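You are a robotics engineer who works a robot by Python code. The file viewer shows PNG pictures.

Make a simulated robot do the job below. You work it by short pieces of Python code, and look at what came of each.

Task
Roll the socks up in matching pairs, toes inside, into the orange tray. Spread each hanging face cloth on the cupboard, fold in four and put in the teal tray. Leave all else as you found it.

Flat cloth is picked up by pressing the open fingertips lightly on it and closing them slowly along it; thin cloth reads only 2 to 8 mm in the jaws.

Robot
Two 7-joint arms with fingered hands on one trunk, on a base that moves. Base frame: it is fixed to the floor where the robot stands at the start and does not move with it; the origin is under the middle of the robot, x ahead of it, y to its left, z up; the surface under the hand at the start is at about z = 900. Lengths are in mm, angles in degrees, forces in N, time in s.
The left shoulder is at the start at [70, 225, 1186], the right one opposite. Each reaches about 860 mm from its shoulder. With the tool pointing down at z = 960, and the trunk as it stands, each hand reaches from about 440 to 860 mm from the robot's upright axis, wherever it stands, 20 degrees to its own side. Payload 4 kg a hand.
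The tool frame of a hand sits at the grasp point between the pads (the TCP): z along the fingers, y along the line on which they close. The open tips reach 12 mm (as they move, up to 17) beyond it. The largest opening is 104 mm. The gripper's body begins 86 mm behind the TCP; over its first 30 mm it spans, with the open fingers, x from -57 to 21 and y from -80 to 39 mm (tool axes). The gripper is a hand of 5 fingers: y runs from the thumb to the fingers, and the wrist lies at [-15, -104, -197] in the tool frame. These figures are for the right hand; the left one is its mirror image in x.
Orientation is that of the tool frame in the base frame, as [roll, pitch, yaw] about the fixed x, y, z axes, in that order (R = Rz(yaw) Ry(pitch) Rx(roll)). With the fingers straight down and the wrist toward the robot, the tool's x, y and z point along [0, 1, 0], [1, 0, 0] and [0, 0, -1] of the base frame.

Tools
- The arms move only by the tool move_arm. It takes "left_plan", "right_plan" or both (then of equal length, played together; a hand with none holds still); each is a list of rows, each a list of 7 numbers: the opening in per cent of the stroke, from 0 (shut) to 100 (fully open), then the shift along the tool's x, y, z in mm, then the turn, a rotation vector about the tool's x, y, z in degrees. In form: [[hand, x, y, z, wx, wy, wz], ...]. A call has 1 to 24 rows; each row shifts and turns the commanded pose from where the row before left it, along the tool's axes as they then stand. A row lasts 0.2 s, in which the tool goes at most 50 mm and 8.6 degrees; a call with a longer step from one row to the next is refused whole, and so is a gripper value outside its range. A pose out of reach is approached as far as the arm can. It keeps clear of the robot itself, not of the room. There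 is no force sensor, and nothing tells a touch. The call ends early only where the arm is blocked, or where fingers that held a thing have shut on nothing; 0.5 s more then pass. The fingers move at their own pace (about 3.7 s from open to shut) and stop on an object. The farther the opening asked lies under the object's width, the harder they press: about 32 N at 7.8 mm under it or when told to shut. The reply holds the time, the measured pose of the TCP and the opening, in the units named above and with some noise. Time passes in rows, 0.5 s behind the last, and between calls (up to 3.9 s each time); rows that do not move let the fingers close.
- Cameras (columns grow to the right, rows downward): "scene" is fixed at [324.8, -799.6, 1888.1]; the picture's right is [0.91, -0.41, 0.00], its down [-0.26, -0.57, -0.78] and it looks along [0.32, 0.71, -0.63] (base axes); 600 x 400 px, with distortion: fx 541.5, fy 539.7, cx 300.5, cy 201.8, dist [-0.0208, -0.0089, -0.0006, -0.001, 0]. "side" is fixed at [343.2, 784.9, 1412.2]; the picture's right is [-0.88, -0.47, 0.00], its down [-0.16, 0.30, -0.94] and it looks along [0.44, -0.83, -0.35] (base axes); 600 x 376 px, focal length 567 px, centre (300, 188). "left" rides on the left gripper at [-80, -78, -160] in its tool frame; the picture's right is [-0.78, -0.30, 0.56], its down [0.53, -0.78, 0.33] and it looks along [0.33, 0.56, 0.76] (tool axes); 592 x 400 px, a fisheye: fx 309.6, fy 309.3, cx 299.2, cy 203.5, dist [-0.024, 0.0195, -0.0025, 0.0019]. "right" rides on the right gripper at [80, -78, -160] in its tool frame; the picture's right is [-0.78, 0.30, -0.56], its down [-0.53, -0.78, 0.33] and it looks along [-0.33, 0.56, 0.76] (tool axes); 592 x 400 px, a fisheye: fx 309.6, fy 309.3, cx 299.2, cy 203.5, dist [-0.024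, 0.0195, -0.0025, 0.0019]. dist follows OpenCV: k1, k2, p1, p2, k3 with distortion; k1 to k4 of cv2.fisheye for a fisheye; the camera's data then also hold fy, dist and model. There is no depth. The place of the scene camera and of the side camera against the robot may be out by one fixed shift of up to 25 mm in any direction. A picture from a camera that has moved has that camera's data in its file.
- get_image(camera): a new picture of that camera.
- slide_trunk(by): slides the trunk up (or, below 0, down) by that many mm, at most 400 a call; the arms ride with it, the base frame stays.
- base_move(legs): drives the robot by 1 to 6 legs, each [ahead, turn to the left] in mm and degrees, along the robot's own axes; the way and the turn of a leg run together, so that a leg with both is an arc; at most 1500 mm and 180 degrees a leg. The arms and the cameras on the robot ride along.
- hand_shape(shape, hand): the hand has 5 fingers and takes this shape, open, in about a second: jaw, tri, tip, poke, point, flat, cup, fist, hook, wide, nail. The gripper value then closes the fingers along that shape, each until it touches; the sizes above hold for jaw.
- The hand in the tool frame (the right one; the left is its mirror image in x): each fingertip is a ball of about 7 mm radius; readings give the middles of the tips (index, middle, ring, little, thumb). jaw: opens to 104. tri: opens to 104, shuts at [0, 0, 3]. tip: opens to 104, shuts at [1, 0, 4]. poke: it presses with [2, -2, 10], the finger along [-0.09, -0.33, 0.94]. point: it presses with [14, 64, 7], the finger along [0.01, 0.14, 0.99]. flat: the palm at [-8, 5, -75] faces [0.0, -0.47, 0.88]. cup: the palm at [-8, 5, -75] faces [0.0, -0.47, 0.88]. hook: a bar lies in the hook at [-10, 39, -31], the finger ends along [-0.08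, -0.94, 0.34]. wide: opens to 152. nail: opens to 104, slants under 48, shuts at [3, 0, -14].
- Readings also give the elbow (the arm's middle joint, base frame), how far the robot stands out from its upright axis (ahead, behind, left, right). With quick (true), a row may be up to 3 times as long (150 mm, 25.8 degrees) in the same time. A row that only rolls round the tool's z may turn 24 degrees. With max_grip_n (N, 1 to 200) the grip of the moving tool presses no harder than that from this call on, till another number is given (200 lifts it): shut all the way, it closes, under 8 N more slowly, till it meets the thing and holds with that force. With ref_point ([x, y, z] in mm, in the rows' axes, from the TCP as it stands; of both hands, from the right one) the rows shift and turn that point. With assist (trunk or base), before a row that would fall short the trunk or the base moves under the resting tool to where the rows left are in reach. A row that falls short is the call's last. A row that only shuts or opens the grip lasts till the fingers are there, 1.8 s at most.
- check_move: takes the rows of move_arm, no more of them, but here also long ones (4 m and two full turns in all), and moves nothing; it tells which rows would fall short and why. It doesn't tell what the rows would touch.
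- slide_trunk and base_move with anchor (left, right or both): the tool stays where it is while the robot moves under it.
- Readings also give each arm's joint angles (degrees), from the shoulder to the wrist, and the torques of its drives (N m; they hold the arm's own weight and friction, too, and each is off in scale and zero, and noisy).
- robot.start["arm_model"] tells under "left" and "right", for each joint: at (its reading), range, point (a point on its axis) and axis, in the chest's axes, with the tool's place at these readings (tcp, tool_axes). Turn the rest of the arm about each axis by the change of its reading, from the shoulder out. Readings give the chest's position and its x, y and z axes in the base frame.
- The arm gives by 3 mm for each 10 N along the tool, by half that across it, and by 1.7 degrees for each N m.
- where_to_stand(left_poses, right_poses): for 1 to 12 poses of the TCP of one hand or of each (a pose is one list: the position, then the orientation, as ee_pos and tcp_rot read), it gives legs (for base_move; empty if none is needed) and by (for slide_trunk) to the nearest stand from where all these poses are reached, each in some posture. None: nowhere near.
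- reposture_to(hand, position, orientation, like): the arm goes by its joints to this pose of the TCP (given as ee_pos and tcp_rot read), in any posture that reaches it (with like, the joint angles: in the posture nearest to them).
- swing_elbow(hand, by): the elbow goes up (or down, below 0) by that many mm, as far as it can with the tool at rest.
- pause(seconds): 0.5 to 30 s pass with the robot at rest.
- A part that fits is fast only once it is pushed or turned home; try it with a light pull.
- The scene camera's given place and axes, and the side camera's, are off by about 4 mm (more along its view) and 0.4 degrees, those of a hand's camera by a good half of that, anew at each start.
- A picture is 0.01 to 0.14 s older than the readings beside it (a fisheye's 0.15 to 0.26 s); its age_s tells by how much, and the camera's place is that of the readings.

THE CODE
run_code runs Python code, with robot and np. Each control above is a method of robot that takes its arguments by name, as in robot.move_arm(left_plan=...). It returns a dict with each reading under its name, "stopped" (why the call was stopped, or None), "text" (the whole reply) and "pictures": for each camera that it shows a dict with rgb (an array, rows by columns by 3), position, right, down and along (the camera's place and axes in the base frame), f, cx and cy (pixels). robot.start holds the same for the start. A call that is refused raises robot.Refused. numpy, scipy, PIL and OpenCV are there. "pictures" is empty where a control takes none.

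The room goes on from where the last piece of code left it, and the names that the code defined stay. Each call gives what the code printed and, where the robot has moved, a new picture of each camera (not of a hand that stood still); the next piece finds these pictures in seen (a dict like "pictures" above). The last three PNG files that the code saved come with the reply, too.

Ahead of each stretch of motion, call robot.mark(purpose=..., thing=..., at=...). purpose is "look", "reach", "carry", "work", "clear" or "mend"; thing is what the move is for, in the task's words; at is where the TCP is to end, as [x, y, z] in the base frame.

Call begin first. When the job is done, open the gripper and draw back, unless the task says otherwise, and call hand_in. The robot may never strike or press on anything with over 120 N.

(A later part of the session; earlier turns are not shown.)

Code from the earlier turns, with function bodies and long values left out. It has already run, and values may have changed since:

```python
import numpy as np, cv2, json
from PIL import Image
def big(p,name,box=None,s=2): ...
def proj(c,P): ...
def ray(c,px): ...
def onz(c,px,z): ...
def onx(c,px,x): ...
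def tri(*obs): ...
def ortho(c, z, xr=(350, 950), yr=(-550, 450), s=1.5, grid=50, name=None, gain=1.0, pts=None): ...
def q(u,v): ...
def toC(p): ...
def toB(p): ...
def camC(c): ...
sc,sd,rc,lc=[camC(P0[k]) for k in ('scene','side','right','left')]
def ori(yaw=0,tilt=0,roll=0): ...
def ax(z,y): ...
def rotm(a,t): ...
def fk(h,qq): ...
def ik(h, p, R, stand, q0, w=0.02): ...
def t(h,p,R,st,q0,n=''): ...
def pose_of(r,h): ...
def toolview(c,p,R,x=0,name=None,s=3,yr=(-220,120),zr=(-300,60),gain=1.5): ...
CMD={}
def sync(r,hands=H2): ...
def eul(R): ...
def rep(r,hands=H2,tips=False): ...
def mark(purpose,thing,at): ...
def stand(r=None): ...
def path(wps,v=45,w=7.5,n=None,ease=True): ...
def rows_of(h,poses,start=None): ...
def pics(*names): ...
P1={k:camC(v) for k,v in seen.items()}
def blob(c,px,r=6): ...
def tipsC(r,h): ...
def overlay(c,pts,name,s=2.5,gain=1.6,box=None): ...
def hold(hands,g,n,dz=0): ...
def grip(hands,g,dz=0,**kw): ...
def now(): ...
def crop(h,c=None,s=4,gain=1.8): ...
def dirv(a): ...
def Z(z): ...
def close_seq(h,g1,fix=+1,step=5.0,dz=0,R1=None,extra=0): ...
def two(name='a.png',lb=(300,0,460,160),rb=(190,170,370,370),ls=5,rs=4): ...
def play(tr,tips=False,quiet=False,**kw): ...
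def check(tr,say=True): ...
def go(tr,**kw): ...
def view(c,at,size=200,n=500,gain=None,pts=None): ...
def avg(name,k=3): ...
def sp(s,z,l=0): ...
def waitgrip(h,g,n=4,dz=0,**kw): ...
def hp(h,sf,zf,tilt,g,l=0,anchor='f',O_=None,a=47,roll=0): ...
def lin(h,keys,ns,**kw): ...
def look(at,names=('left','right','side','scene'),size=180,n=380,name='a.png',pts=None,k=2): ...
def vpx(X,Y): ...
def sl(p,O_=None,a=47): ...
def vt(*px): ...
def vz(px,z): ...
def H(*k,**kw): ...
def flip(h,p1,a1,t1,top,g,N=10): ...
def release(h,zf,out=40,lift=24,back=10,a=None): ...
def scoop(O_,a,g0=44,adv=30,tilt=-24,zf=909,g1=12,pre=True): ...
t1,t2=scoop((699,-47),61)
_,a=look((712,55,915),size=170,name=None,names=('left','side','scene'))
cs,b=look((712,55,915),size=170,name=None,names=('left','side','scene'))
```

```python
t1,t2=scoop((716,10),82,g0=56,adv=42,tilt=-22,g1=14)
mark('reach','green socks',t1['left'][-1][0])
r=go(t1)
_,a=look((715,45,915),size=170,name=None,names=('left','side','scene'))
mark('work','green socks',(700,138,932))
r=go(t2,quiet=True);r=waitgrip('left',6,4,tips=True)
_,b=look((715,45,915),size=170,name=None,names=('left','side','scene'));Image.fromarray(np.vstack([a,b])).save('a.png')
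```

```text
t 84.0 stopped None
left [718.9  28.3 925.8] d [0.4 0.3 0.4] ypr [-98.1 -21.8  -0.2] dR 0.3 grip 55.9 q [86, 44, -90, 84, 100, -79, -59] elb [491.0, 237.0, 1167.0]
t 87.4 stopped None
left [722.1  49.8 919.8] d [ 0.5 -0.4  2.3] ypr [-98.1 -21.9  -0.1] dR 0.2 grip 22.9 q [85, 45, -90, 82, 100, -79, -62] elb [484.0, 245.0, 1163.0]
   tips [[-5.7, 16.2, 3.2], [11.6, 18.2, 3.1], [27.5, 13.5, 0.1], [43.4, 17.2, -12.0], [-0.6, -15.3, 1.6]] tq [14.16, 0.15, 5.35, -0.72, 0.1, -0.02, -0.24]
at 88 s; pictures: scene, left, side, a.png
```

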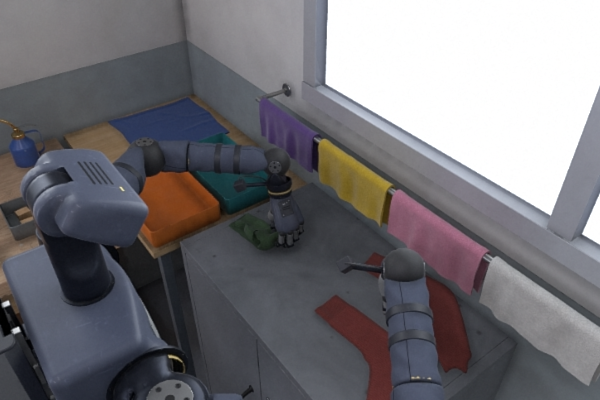

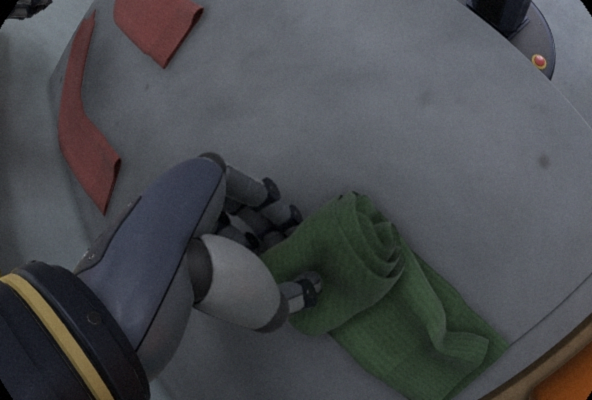

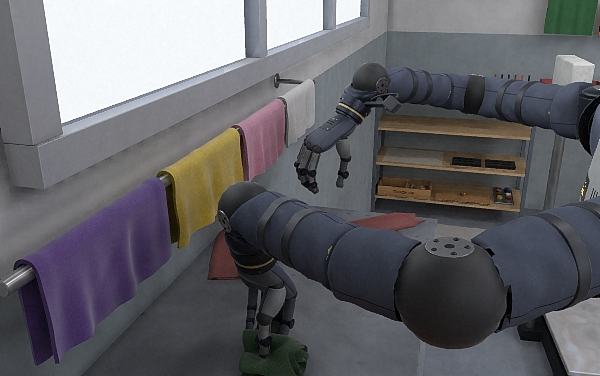

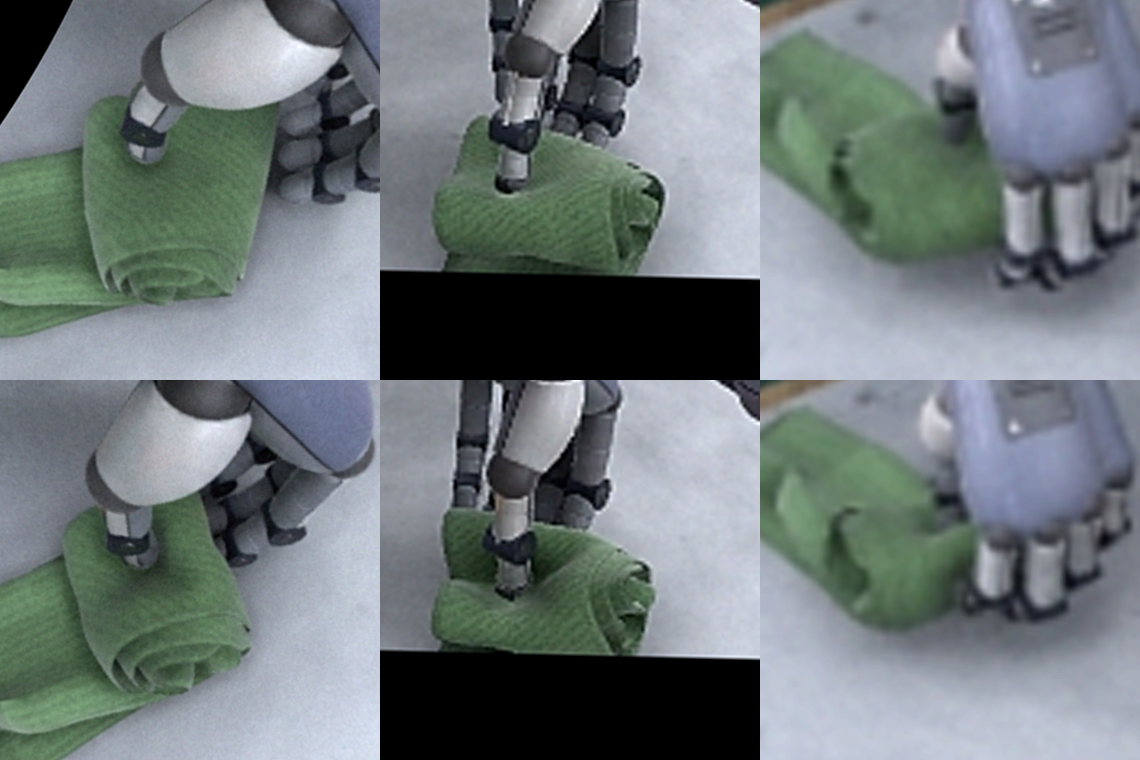

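```python
r=go({'left':flip('left',(708,140,929),96,35,948,6,N=12)},tips=True)
_,a=look((705,135,915),size=170,name=None,names=('left','scene'))
mark('clear','green socks',(708,145,965))
r=go({'left':release('left',928,lift=26,back=6)})
cs,b=look((705,135,915),size=170,name=None,names=('left','scene'));Image.fromarray(np.hstack([a,b])).save('a.png')
ortho(cs['left'],918,xr=(620,800),yr=(40,240),s=3.5,grid=20,gain=2,name='b.png');
```

```text
t 90.5 stopped None
left [708.8 141.3 930.7] d [0.8 1.3 1.7] ypr [-83.8  35.1   0.2] dR 0.4 grip 16.3 q [59, 60, -68, 57, 152, -84, -101] elb [400.0, 300.0, 1099.0]
   tips [[-4.3, 14.0, 3.0], [10.5, 14.1, 3.6], [28.2, 9.4, -0.1], [43.0, 11.2, -12.3], [-1.0, -10.5, 2.3]] tq [12.67, 5.0, 5.15, -0.52, 0.77, -0.31, -0.16]
t 94.0 stopped None
left [706.9 151.1 966.7] d [ 0. -0.  2.] ypr [-83.7 -14.3   0. ] dR 0.4 grip 46.2 q [80, 60, -75, 81, 104, -84, -62] elb [422.0, 300.0, 1158.0]
at 95 s; pictures: scene, left, side, a.png, b.png
```

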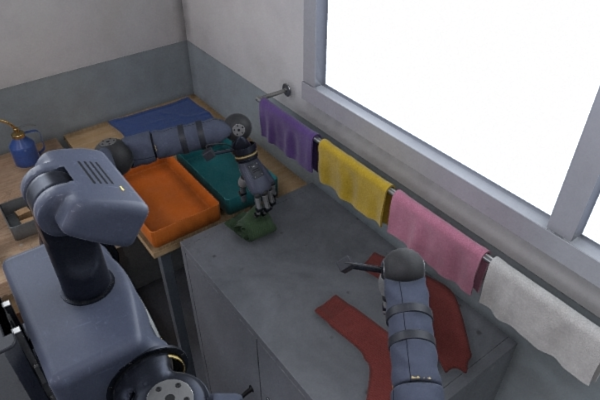

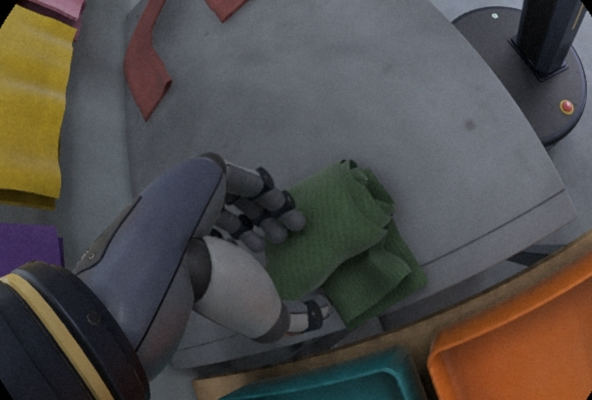

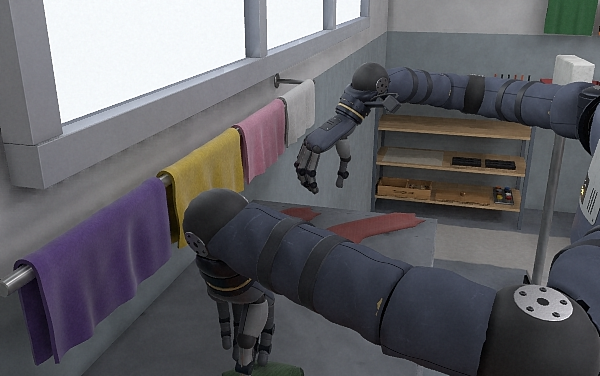

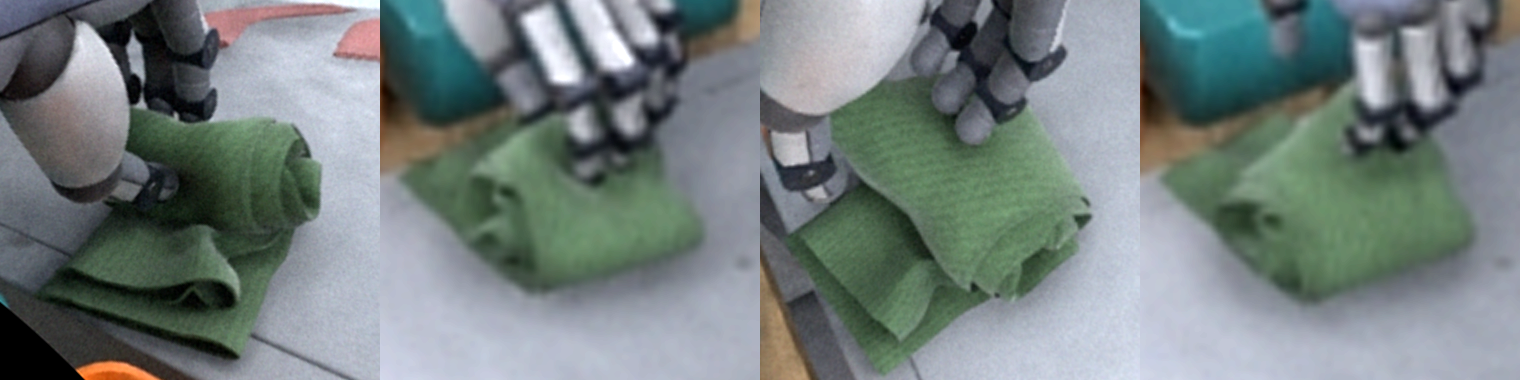

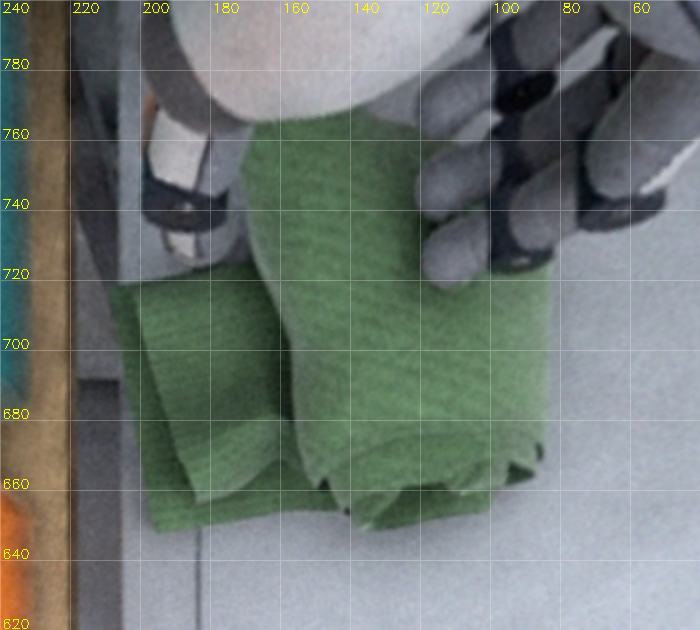

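```python
t1,t2=scoop((708,83),92,g0=58,adv=42,tilt=-22,g1=16)
mark('reach','green socks',t1['left'][-1][0])
r=go(t1)
mark('work','green socks',(700,145,930))
r=go(t2,quiet=True);r=waitgrip('left',7,4,tips=True)
_,a=look((705,115,915),size=170,name=None,names=('left','scene'))
p=CMD['left'][0]
r=go(path({'left':[(p+np.array([0,-72,4]),ori(-86,-22),7)]},v=18),quiet=True)
_,b=look((705,70,915),size=170,name=None,names=('left','scene'));Image.fromarray(np.hstack([a,b])).save('a.png')
```

```text
t 97.2 stopped None
left [708.  102.4 927.1] d [0.6 0.4 1.4] ypr [-88.1 -22.1   0. ] dR 0.1 grip 57.7 q [80, 53, -81, 86, 96, -82, -56] elb [450.0, 276.0, 1149.0]
t 100.8 stopped None
left [707.2 124.4 921.2] d [ 0.7 -0.2  3.3] ypr [-88.1 -22.1   0. ] dR 0.1 grip 21.5 q [78, 55, -80, 84, 96, -82, -60] elb [443.0, 283.0, 1147.0]
   tips [[-5.8, 16.4, 2.3], [10.9, 16.7, 3.9], [27.5, 13.8, 0.3], [43.0, 15.0, -12.6], [-1.3, -16.3, 1.9]] tq [13.23, 1.04, 5.2, -0.94, 0.13, 0.02, -0.22]
at 103 s; pictures: scene, left, side, a.png
```

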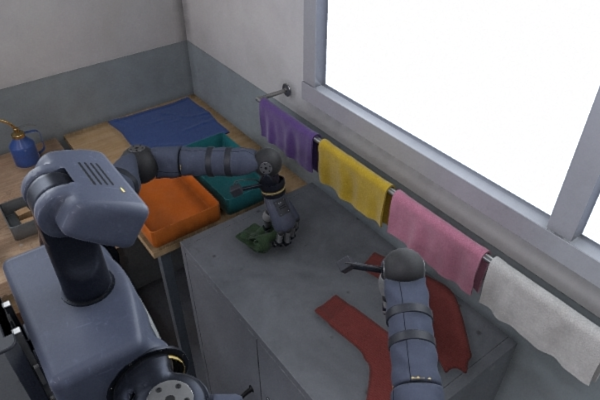

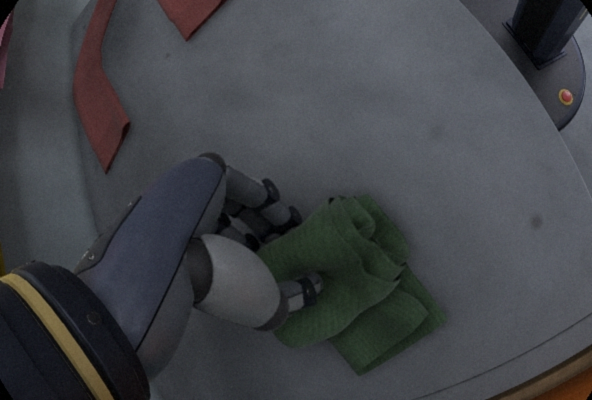

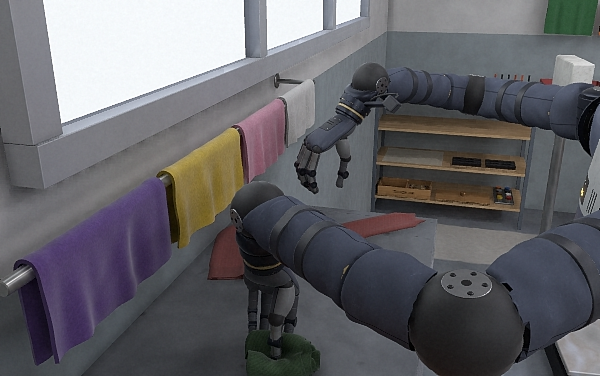

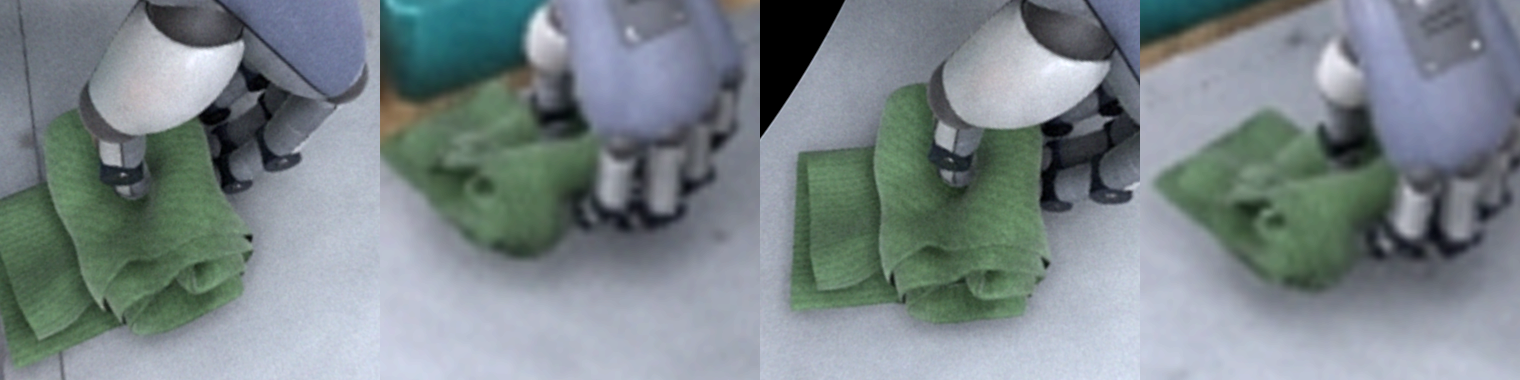

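```python
r=go({'left':flip('left',(698,146,929),94,35,948,7,N=12)},tips=True)
_,a=look((700,130,915),size=170,name=None,names=('left','scene'))
mark('clear','green socks',(700,150,965))
r=go({'left':release('left',930,out=46,lift=24,back=6)})
cs,b=look((700,130,915),size=170,name=None,names=('left','scene'));Image.fromarray(np.hstack([a,b])).save('a.png')
ortho(cs['left'],920,xr=(620,800),yr=(40,240),s=3.5,grid=20,gain=2,name='b.png');
```

```text
t 105.7 stopped None
left [698.5 146.2 931.9] d [0.5 0.2 2.9] ypr [-85.9  35.1   0.2] dR 0.3 grip 19.6 q [54, 59, -58, 57, 147, -88, -99] elb [396.0, 299.0, 1086.0]
   tips [[-5.8, 16.4, 2.3], [11.0, 16.0, 3.7], [28.3, 12.2, 0.7], [43.5, 14.2, -11.1], [-1.6, -12.0, 1.4]] tq [12.69, 6.56, 5.51, 0.21, 0.81, -0.38, -0.24]
t 108.6 stopped None
left [697.7 160.1 967.9] d [0.7 0.  2.5] ypr [-86.1 -14.   -0.2] dR 0.2 grip 52.2 q [76, 61, -70, 82, 103, -87, -65] elb [413.0, 304.0, 1151.0]
at 109 s; pictures: scene, left, side, a.png, b.png
```

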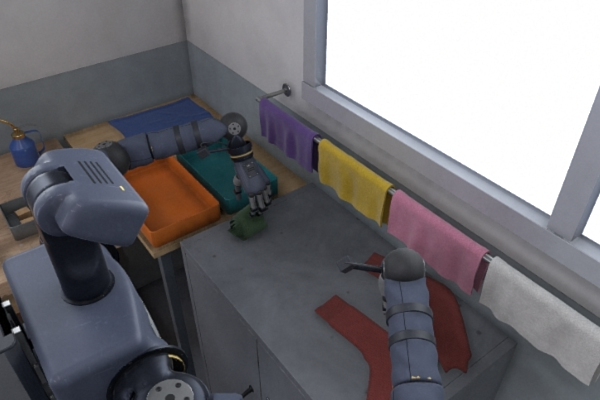

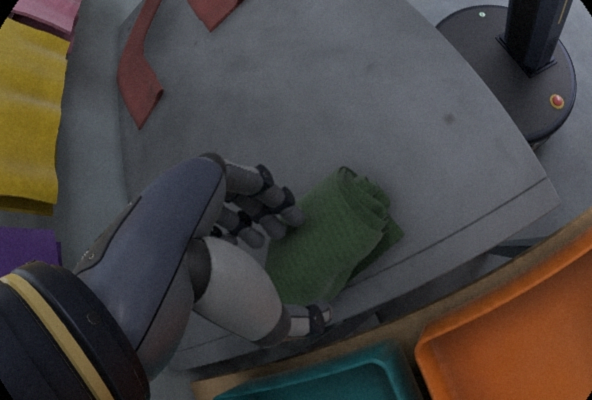

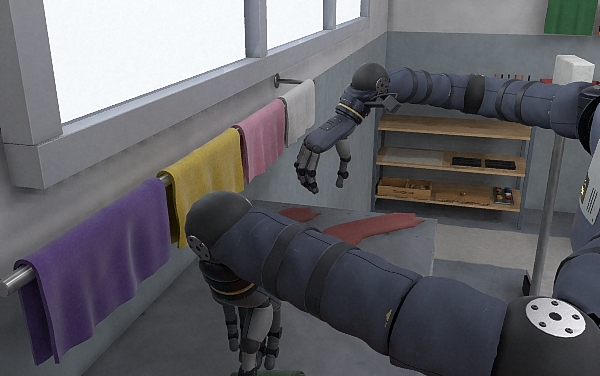

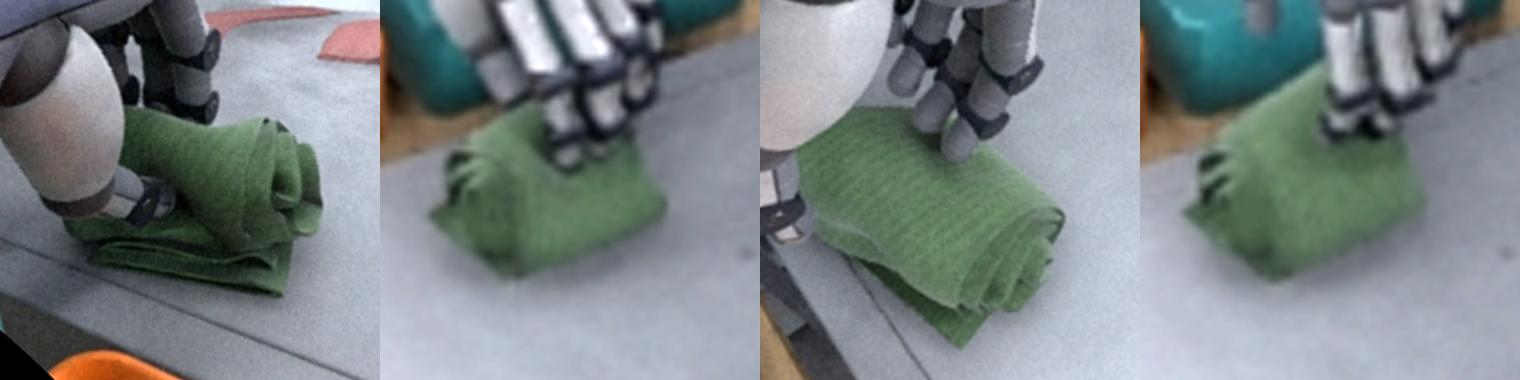

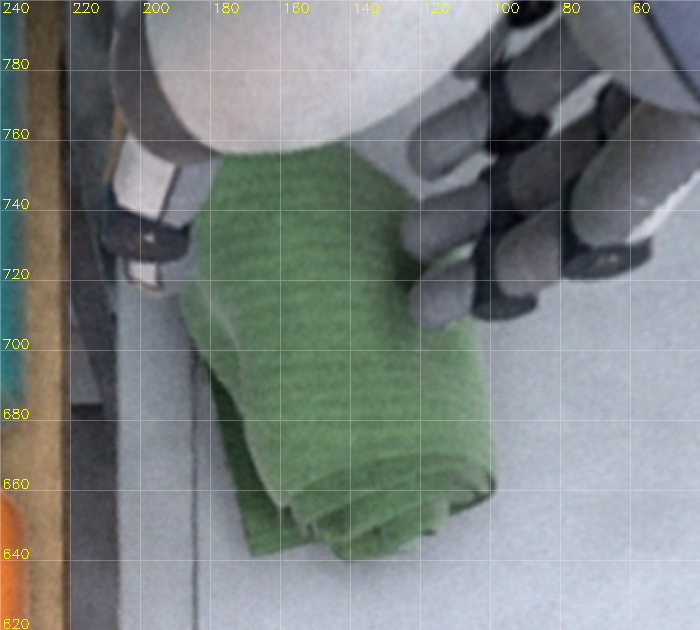

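```python
Rg=ori(-80,0)
mark('reach','green socks',(693,142,914))
r=go(path({'left':[((695,147,968),ori(-82,-7),100),((693,143,958),ori(-81,-2),100),((693,142,914),Rg,100)]},v=[2.0,3,14],w=6))
_,a=look((700,140,915),size=170,name=None,names=('left','scene'))
r=go({'left':close_seq('left',38,0,step=5.5)},tips=True)
r=waitgrip('left',34,2,tips=True)
_,b=look((700,140,915),size=170,name=None,names=('left','scene'));Image.fromarray(np.hstack([a,b])).save('a.png')
```

```text
t 112.0 stopped None
left [693.3 142.5 916.1] d [0.3 0.5 2.1] ypr [-79.9  -0.1  -0.1] dR 0.2 grip 94.3 q [66, 64, -69, 82, 114, -73, -70] elb [387.0, 315.0, 1128.0]
t 116.9 stopped None
left [693.  142.3 916.3] d [0.  0.3 2.3] ypr [-80.   -0.1  -0.1] dR 0.1 grip 35.1 q [66, 64, -69, 82, 114, -73, -70] elb [387.0, 315.0, 1128.0]
   tips [[-6.0, 23.3, 2.2], [10.9, 25.1, 2.5], [28.2, 22.4, -0.3], [42.4, 23.3, -11.8], [-0.7, -19.6, 2.4]] tq [12.39, 3.94, 6.83, -0.39, 0.51, 0.07, -0.18]
t 117.8 stopped None
left [693.  142.3 916.1] d [0.  0.3 2.1] ypr [-80.   -0.1  -0.1] dR 0.1 grip 33.7 q [66, 64, -69, 82, 114, -73, -70] elb [387.0, 315.0, 1128.0]
   tips [[-6.0, 23.3, 2.2], [10.5, 23.5, 4.3], [27.8, 24.5, 0.1], [41.8, 26.4, -12.0], [-0.2, -25.1, 3.8]] tq [12.22, 3.79, 6.55, -0.27, 0.56, 0.09, -0.2]
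at 118 s; pictures: scene, left, side, a.png
```

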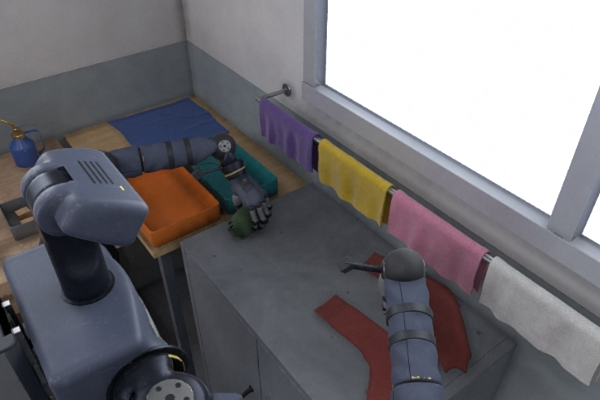

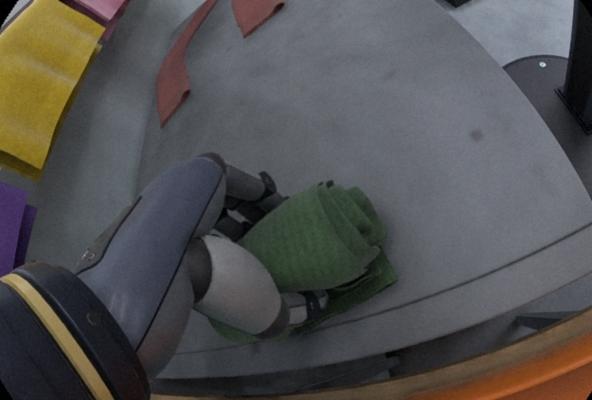

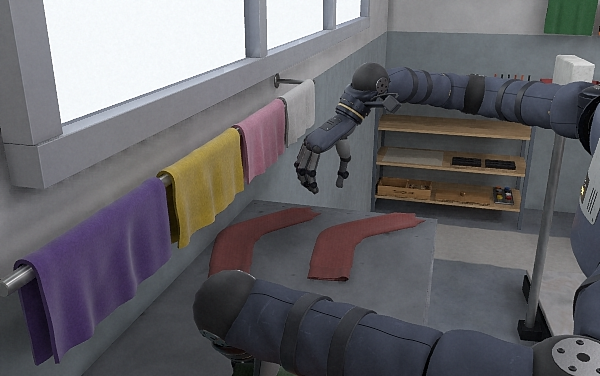

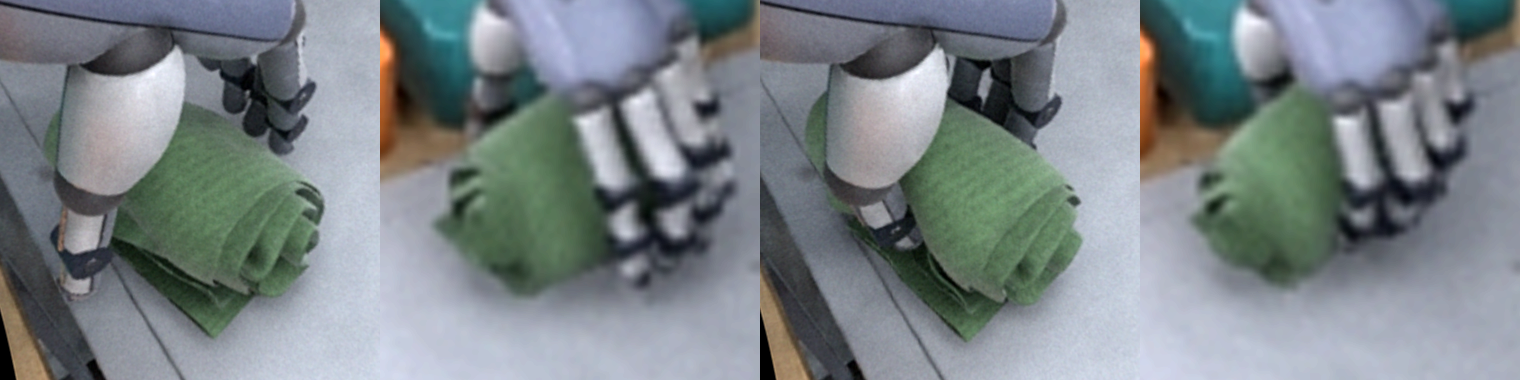

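```python
CMD['left']=(CMD['left'][0]+Z(2.1),CMD['left'][1],34.)
mark('carry','green socks',(566,490,885))
r=waitgrip('left',26,2,quiet=True)
r=go(path({'left':[((692,145,950),ori(-79,0),26),((680,190,992),ori(-70,0),26)]},v=[14,22]),tips=True)
cs,_=look((680,190,975),size=200,names=('left','scene'))
```

```text
t 121.1 stopped None
left [680.4 190.8 991.7] d [ 0.4  0.8 -0.3] ypr [-69.8  -0.1  -0. ] dR 0.2 grip 22.2 q [70, 72, -64, 85, 115, -77, -60] elb [352.0, 335.0, 1156.0]
   tips [[-4.8, 18.9, 3.9], [10.8, 18.0, 3.6], [28.3, 13.1, 0.8], [42.4, 14.4, -11.7], [-0.3, -19.1, 2.8]] tq [11.37, 3.0, 6.4, -0.37, 0.46, 0.39, -0.16]
at 122 s; pictures: scene, left, side, a.png
```

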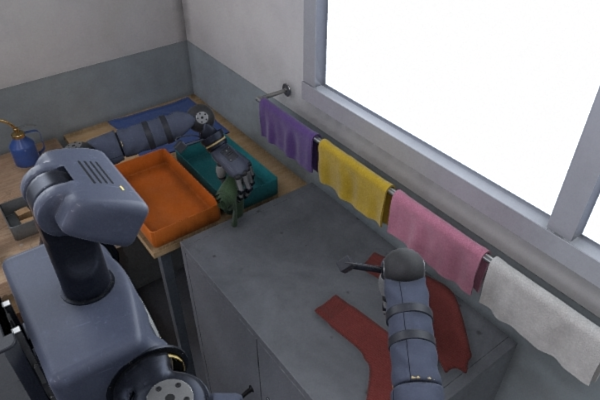

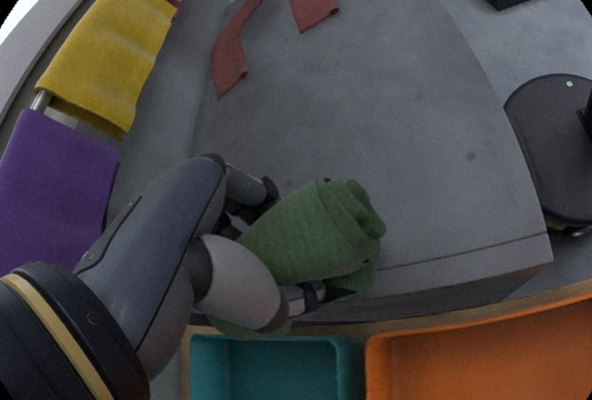

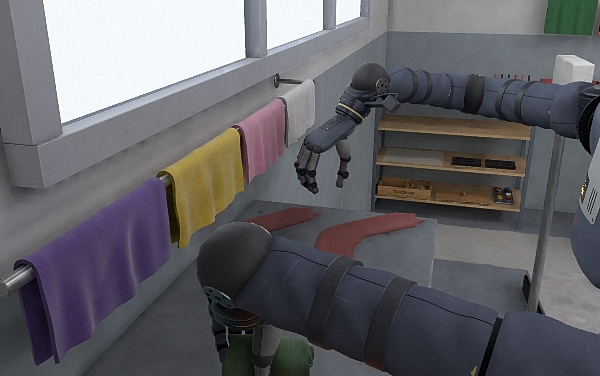

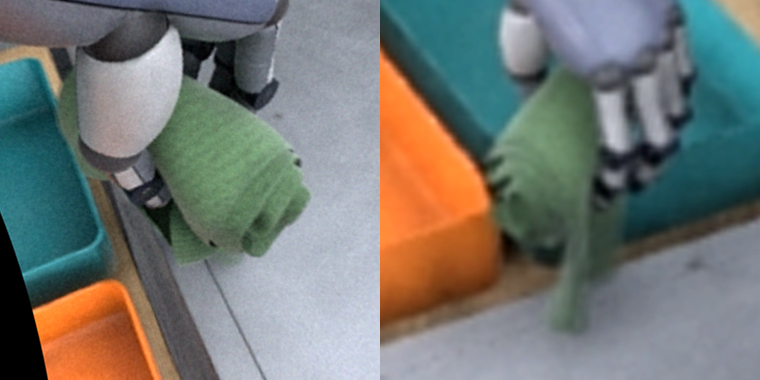

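```python
L=cs['left']
for z in (850,860,870,880):
    print(z,onz(L,(184,324),z).round(),onz(lc,q(750,468),z).round(),onz(P1['left'],(311,222),z).round())
a=ortho(L,925,xr=(420,1000),yr=(190,420),s=1.6,gain=2);b=ortho(P1['left'],925,xr=(420,1000),yr=(190,420),s=1.6,gain=2);c=ortho(lc,925,xr=(420,1000),yr=(190,420),s=1.6,gain=2);d_=ortho(P1['scene'],925,xr=(420,1000),yr=(190,420),s=1.6,gain=1.5)
Image.fromarray(np.hstack([a,b,c,d_])).save('a.png')
a=ortho(L,862,xr=(420,1000),yr=(190,420),s=1.6,gain=2);b=ortho(P1['left'],862,xr=(420,1000),yr=(190,420),s=1.6,gain=2);c=ortho(lc,862,xr=(420,1000),yr=(190,420),s=1.6,gain=2);d_=ortho(P1['scene'],862,xr=(420,1000),yr=(190,420),s=1.6,gain=1.5)
Image.fromarray(np.hstack([a,b,c,d_])).save('b.png')
```

```text
850 [1005.  229.  850.] [988. 243. 850.] [980. 244. 850.]
860 [991. 229. 860.] [980. 241. 860.] [974. 240. 860.]
870 [977. 230. 870.] [971. 238. 870.] [968. 236. 870.]
880 [963. 230. 880.] [962. 236. 880.] [961. 232. 880.]
at 122 s; pictures: a.png, b.png
```

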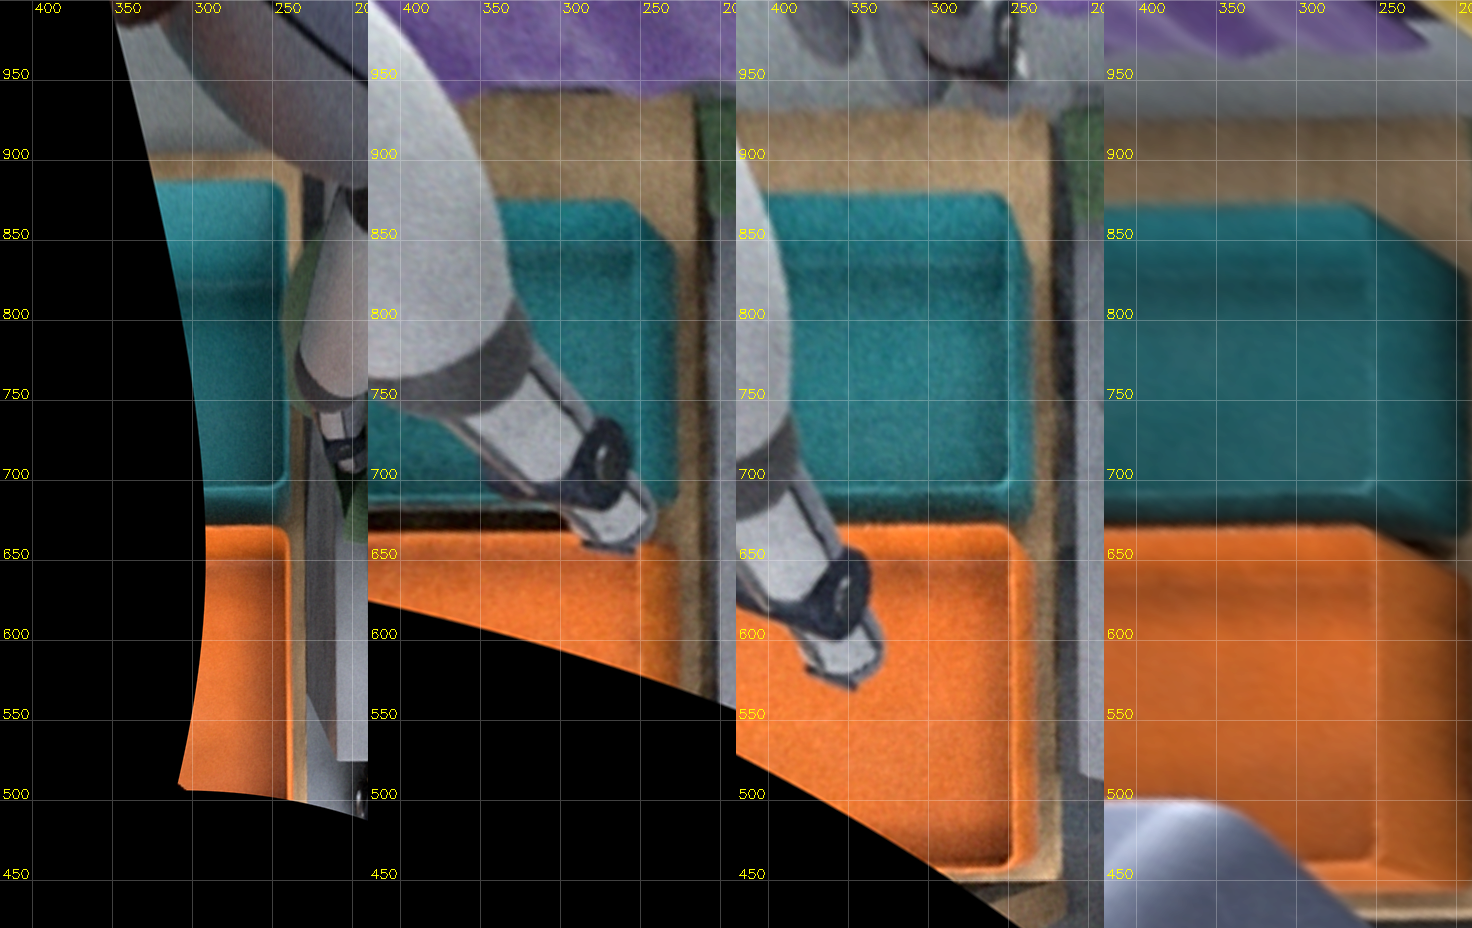

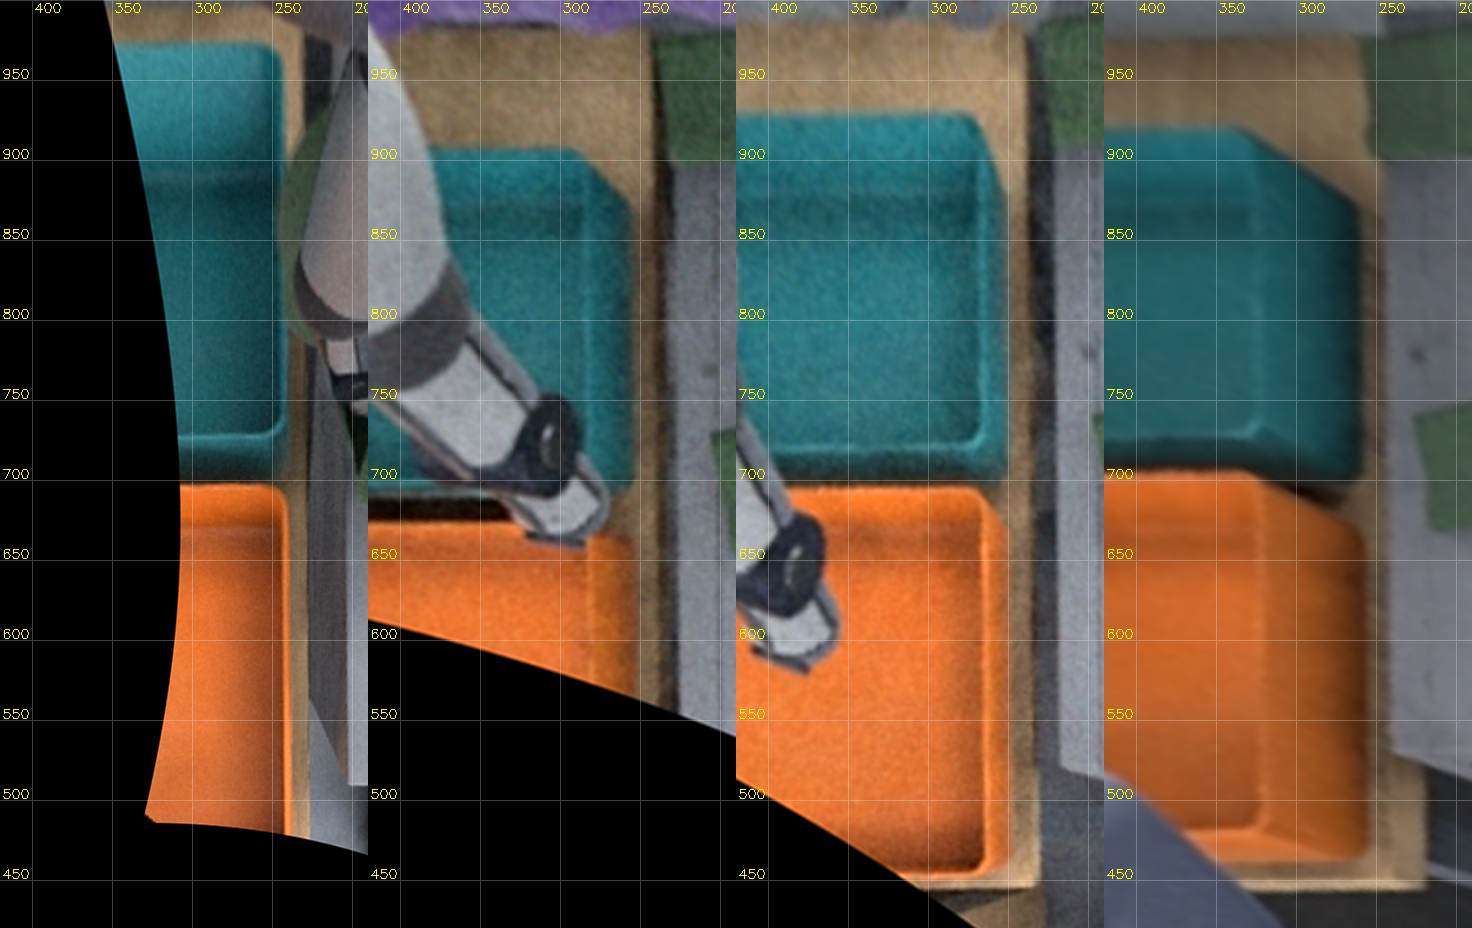

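```python
Rt=ori(-48,0)
mark('carry','green socks',(580,470,901))
tr=path({'left':[((665,215,1018),ori(-66,0),26),((585,390,1022),ori(-54,0),26),((540,505,990),Rt,26),((540,512,958),Rt,26),((558,492,930),Rt,26),((580,468,905),Rt,26)]},v=[25,42,35,16,13,12])
r=go(tr,tips=True)
cs,_=look((575,475,910),size=220,names=('left','scene'))
```

```text
t 126.7 stopped None
left [580.3 468.3 904.3] d [ 0.3  0.3 -0.7] ypr [-48.2   0.    0. ] dR 0.2 grip 22.2 q [58, 83, -70, 45, 133, -79, -94] elb [295.0, 351.0, 1159.0]
   tips [[-6.0, 19.4, 4.2], [10.8, 18.0, 3.6], [28.3, 13.1, 0.8], [42.4, 14.4, -11.7], [-0.3, -19.1, 2.8]] tq [6.95, 9.59, 5.05, -2.15, 0.82, -0.17, -0.25]
at 127 s; pictures: scene, left, side, a.png
```

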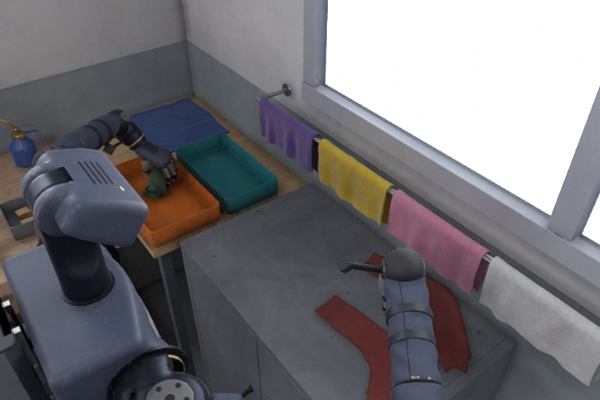

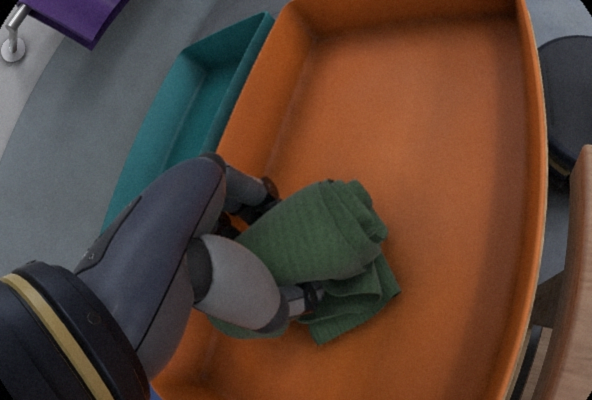

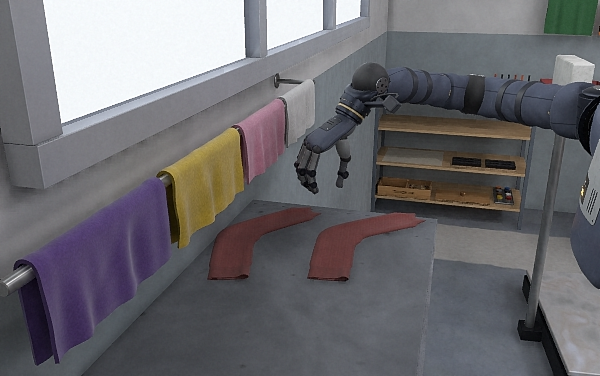

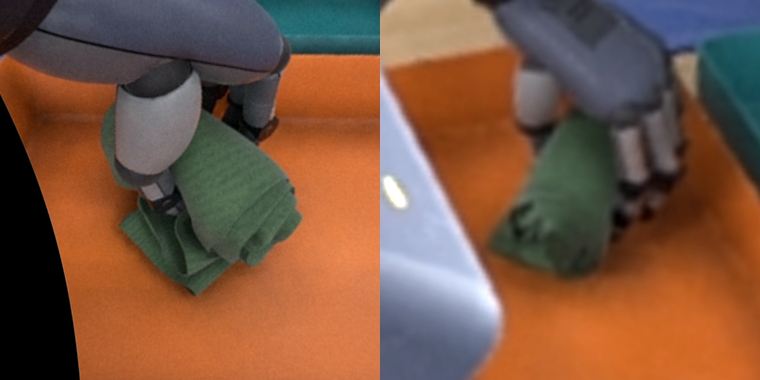

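```python
p=CMD['left'][0];yv=Rt[:,1]
r=go(path({'left':[(p-8*yv+Z(-4),ori(-48,8),26)]},v=6,w=4),quiet=True)
mark('clear','green socks',(565,470,990))
p=CMD['left'][0]
tr=[(p-yv*18*i/12+Z(1*i/12),ori(-48,8-8*i/12),26+66*i/12) for i in range(1,13)]
r=go({'left':tr},quiet=True)
p=CMD['left'][0]
r=go(path({'left':[(p+Z(55),Rt,92),(p+np.array([10,-25,100]),ori(-44,0),92)]},v=[18,30]))
cs,_=look((565,485,905),size=200,names=('left','scene'),n=500)
```

```text
t 133.0 stopped None
left [ 572.7  462.6 1002. ] d [ 0.1  0.3 -0. ] ypr [-44.   -0.2   0.1] dR 0.2 grip 90.7 q [66, 90, -62, 56, 124, -85, -79] elb [261.0, 357.0, 1186.0]
at 133 s; pictures: scene, left, side, a.png
```

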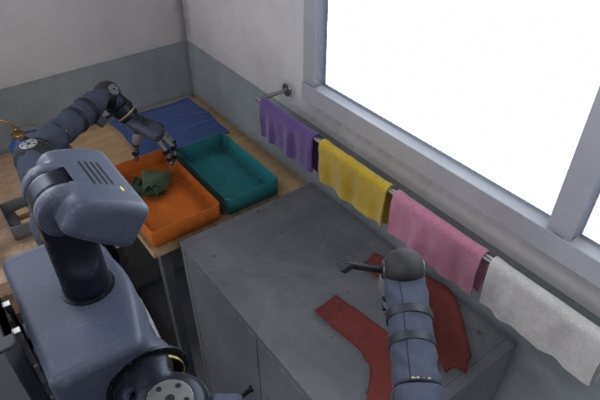

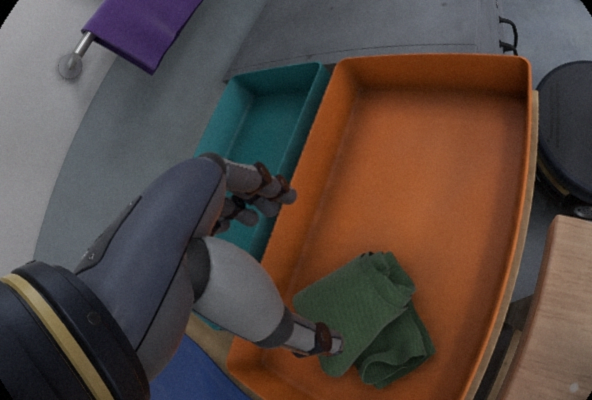

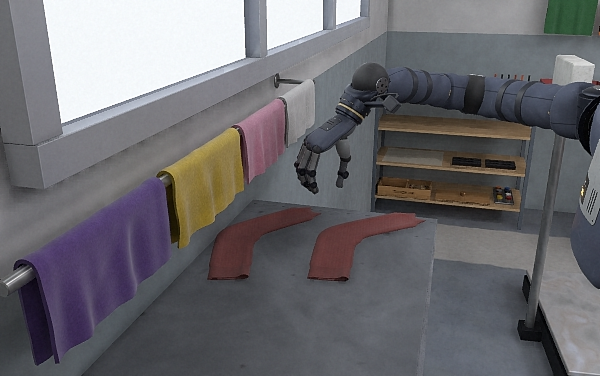

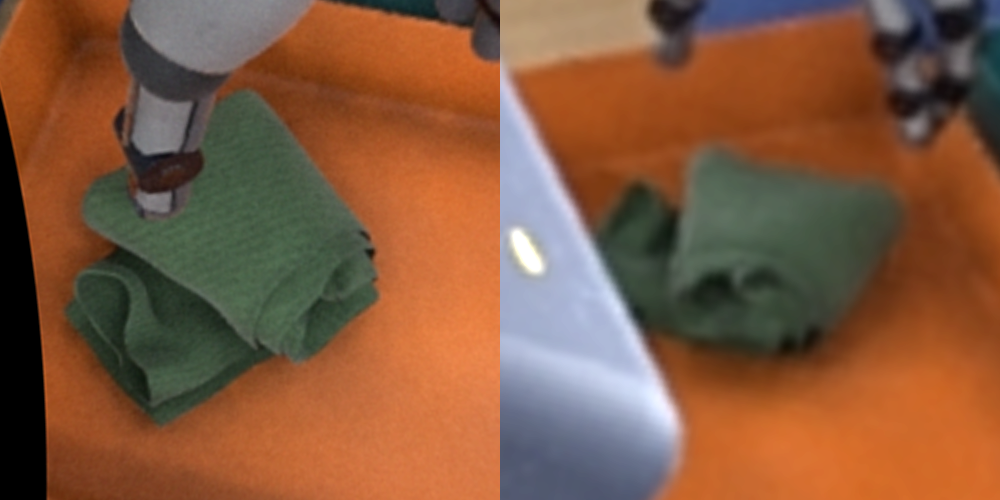

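```python
Lg=avg('left',3)
a=ortho(Lg,902,xr=(440,700),yr=(360,620),s=2.8,grid=20,gain=1.8);b=ortho(Lg,935,xr=(440,700),yr=(360,620),s=2.8,grid=20,gain=1.8)
Image.fromarray(np.hstack([a,b])).save('a.png')
print(vt((243,90),(900,200))[::2],vt((372,240),(812,338))[::2],vt((88,200),(712,147))[::2],vt((255,345),(672,288))[::2])
```

```text
(array([638. , 507.6, 901.5]), [2.4, 2.4]) (array([580.8, 437.8, 894.3]), [5.4, 5.4]) (array([569. , 553.9, 909. ]), [1.0, 1.0]) (array([528.8, 473.4, 901.7]), [0.2, 0.2])
at 133 s; pictures: a.png
```

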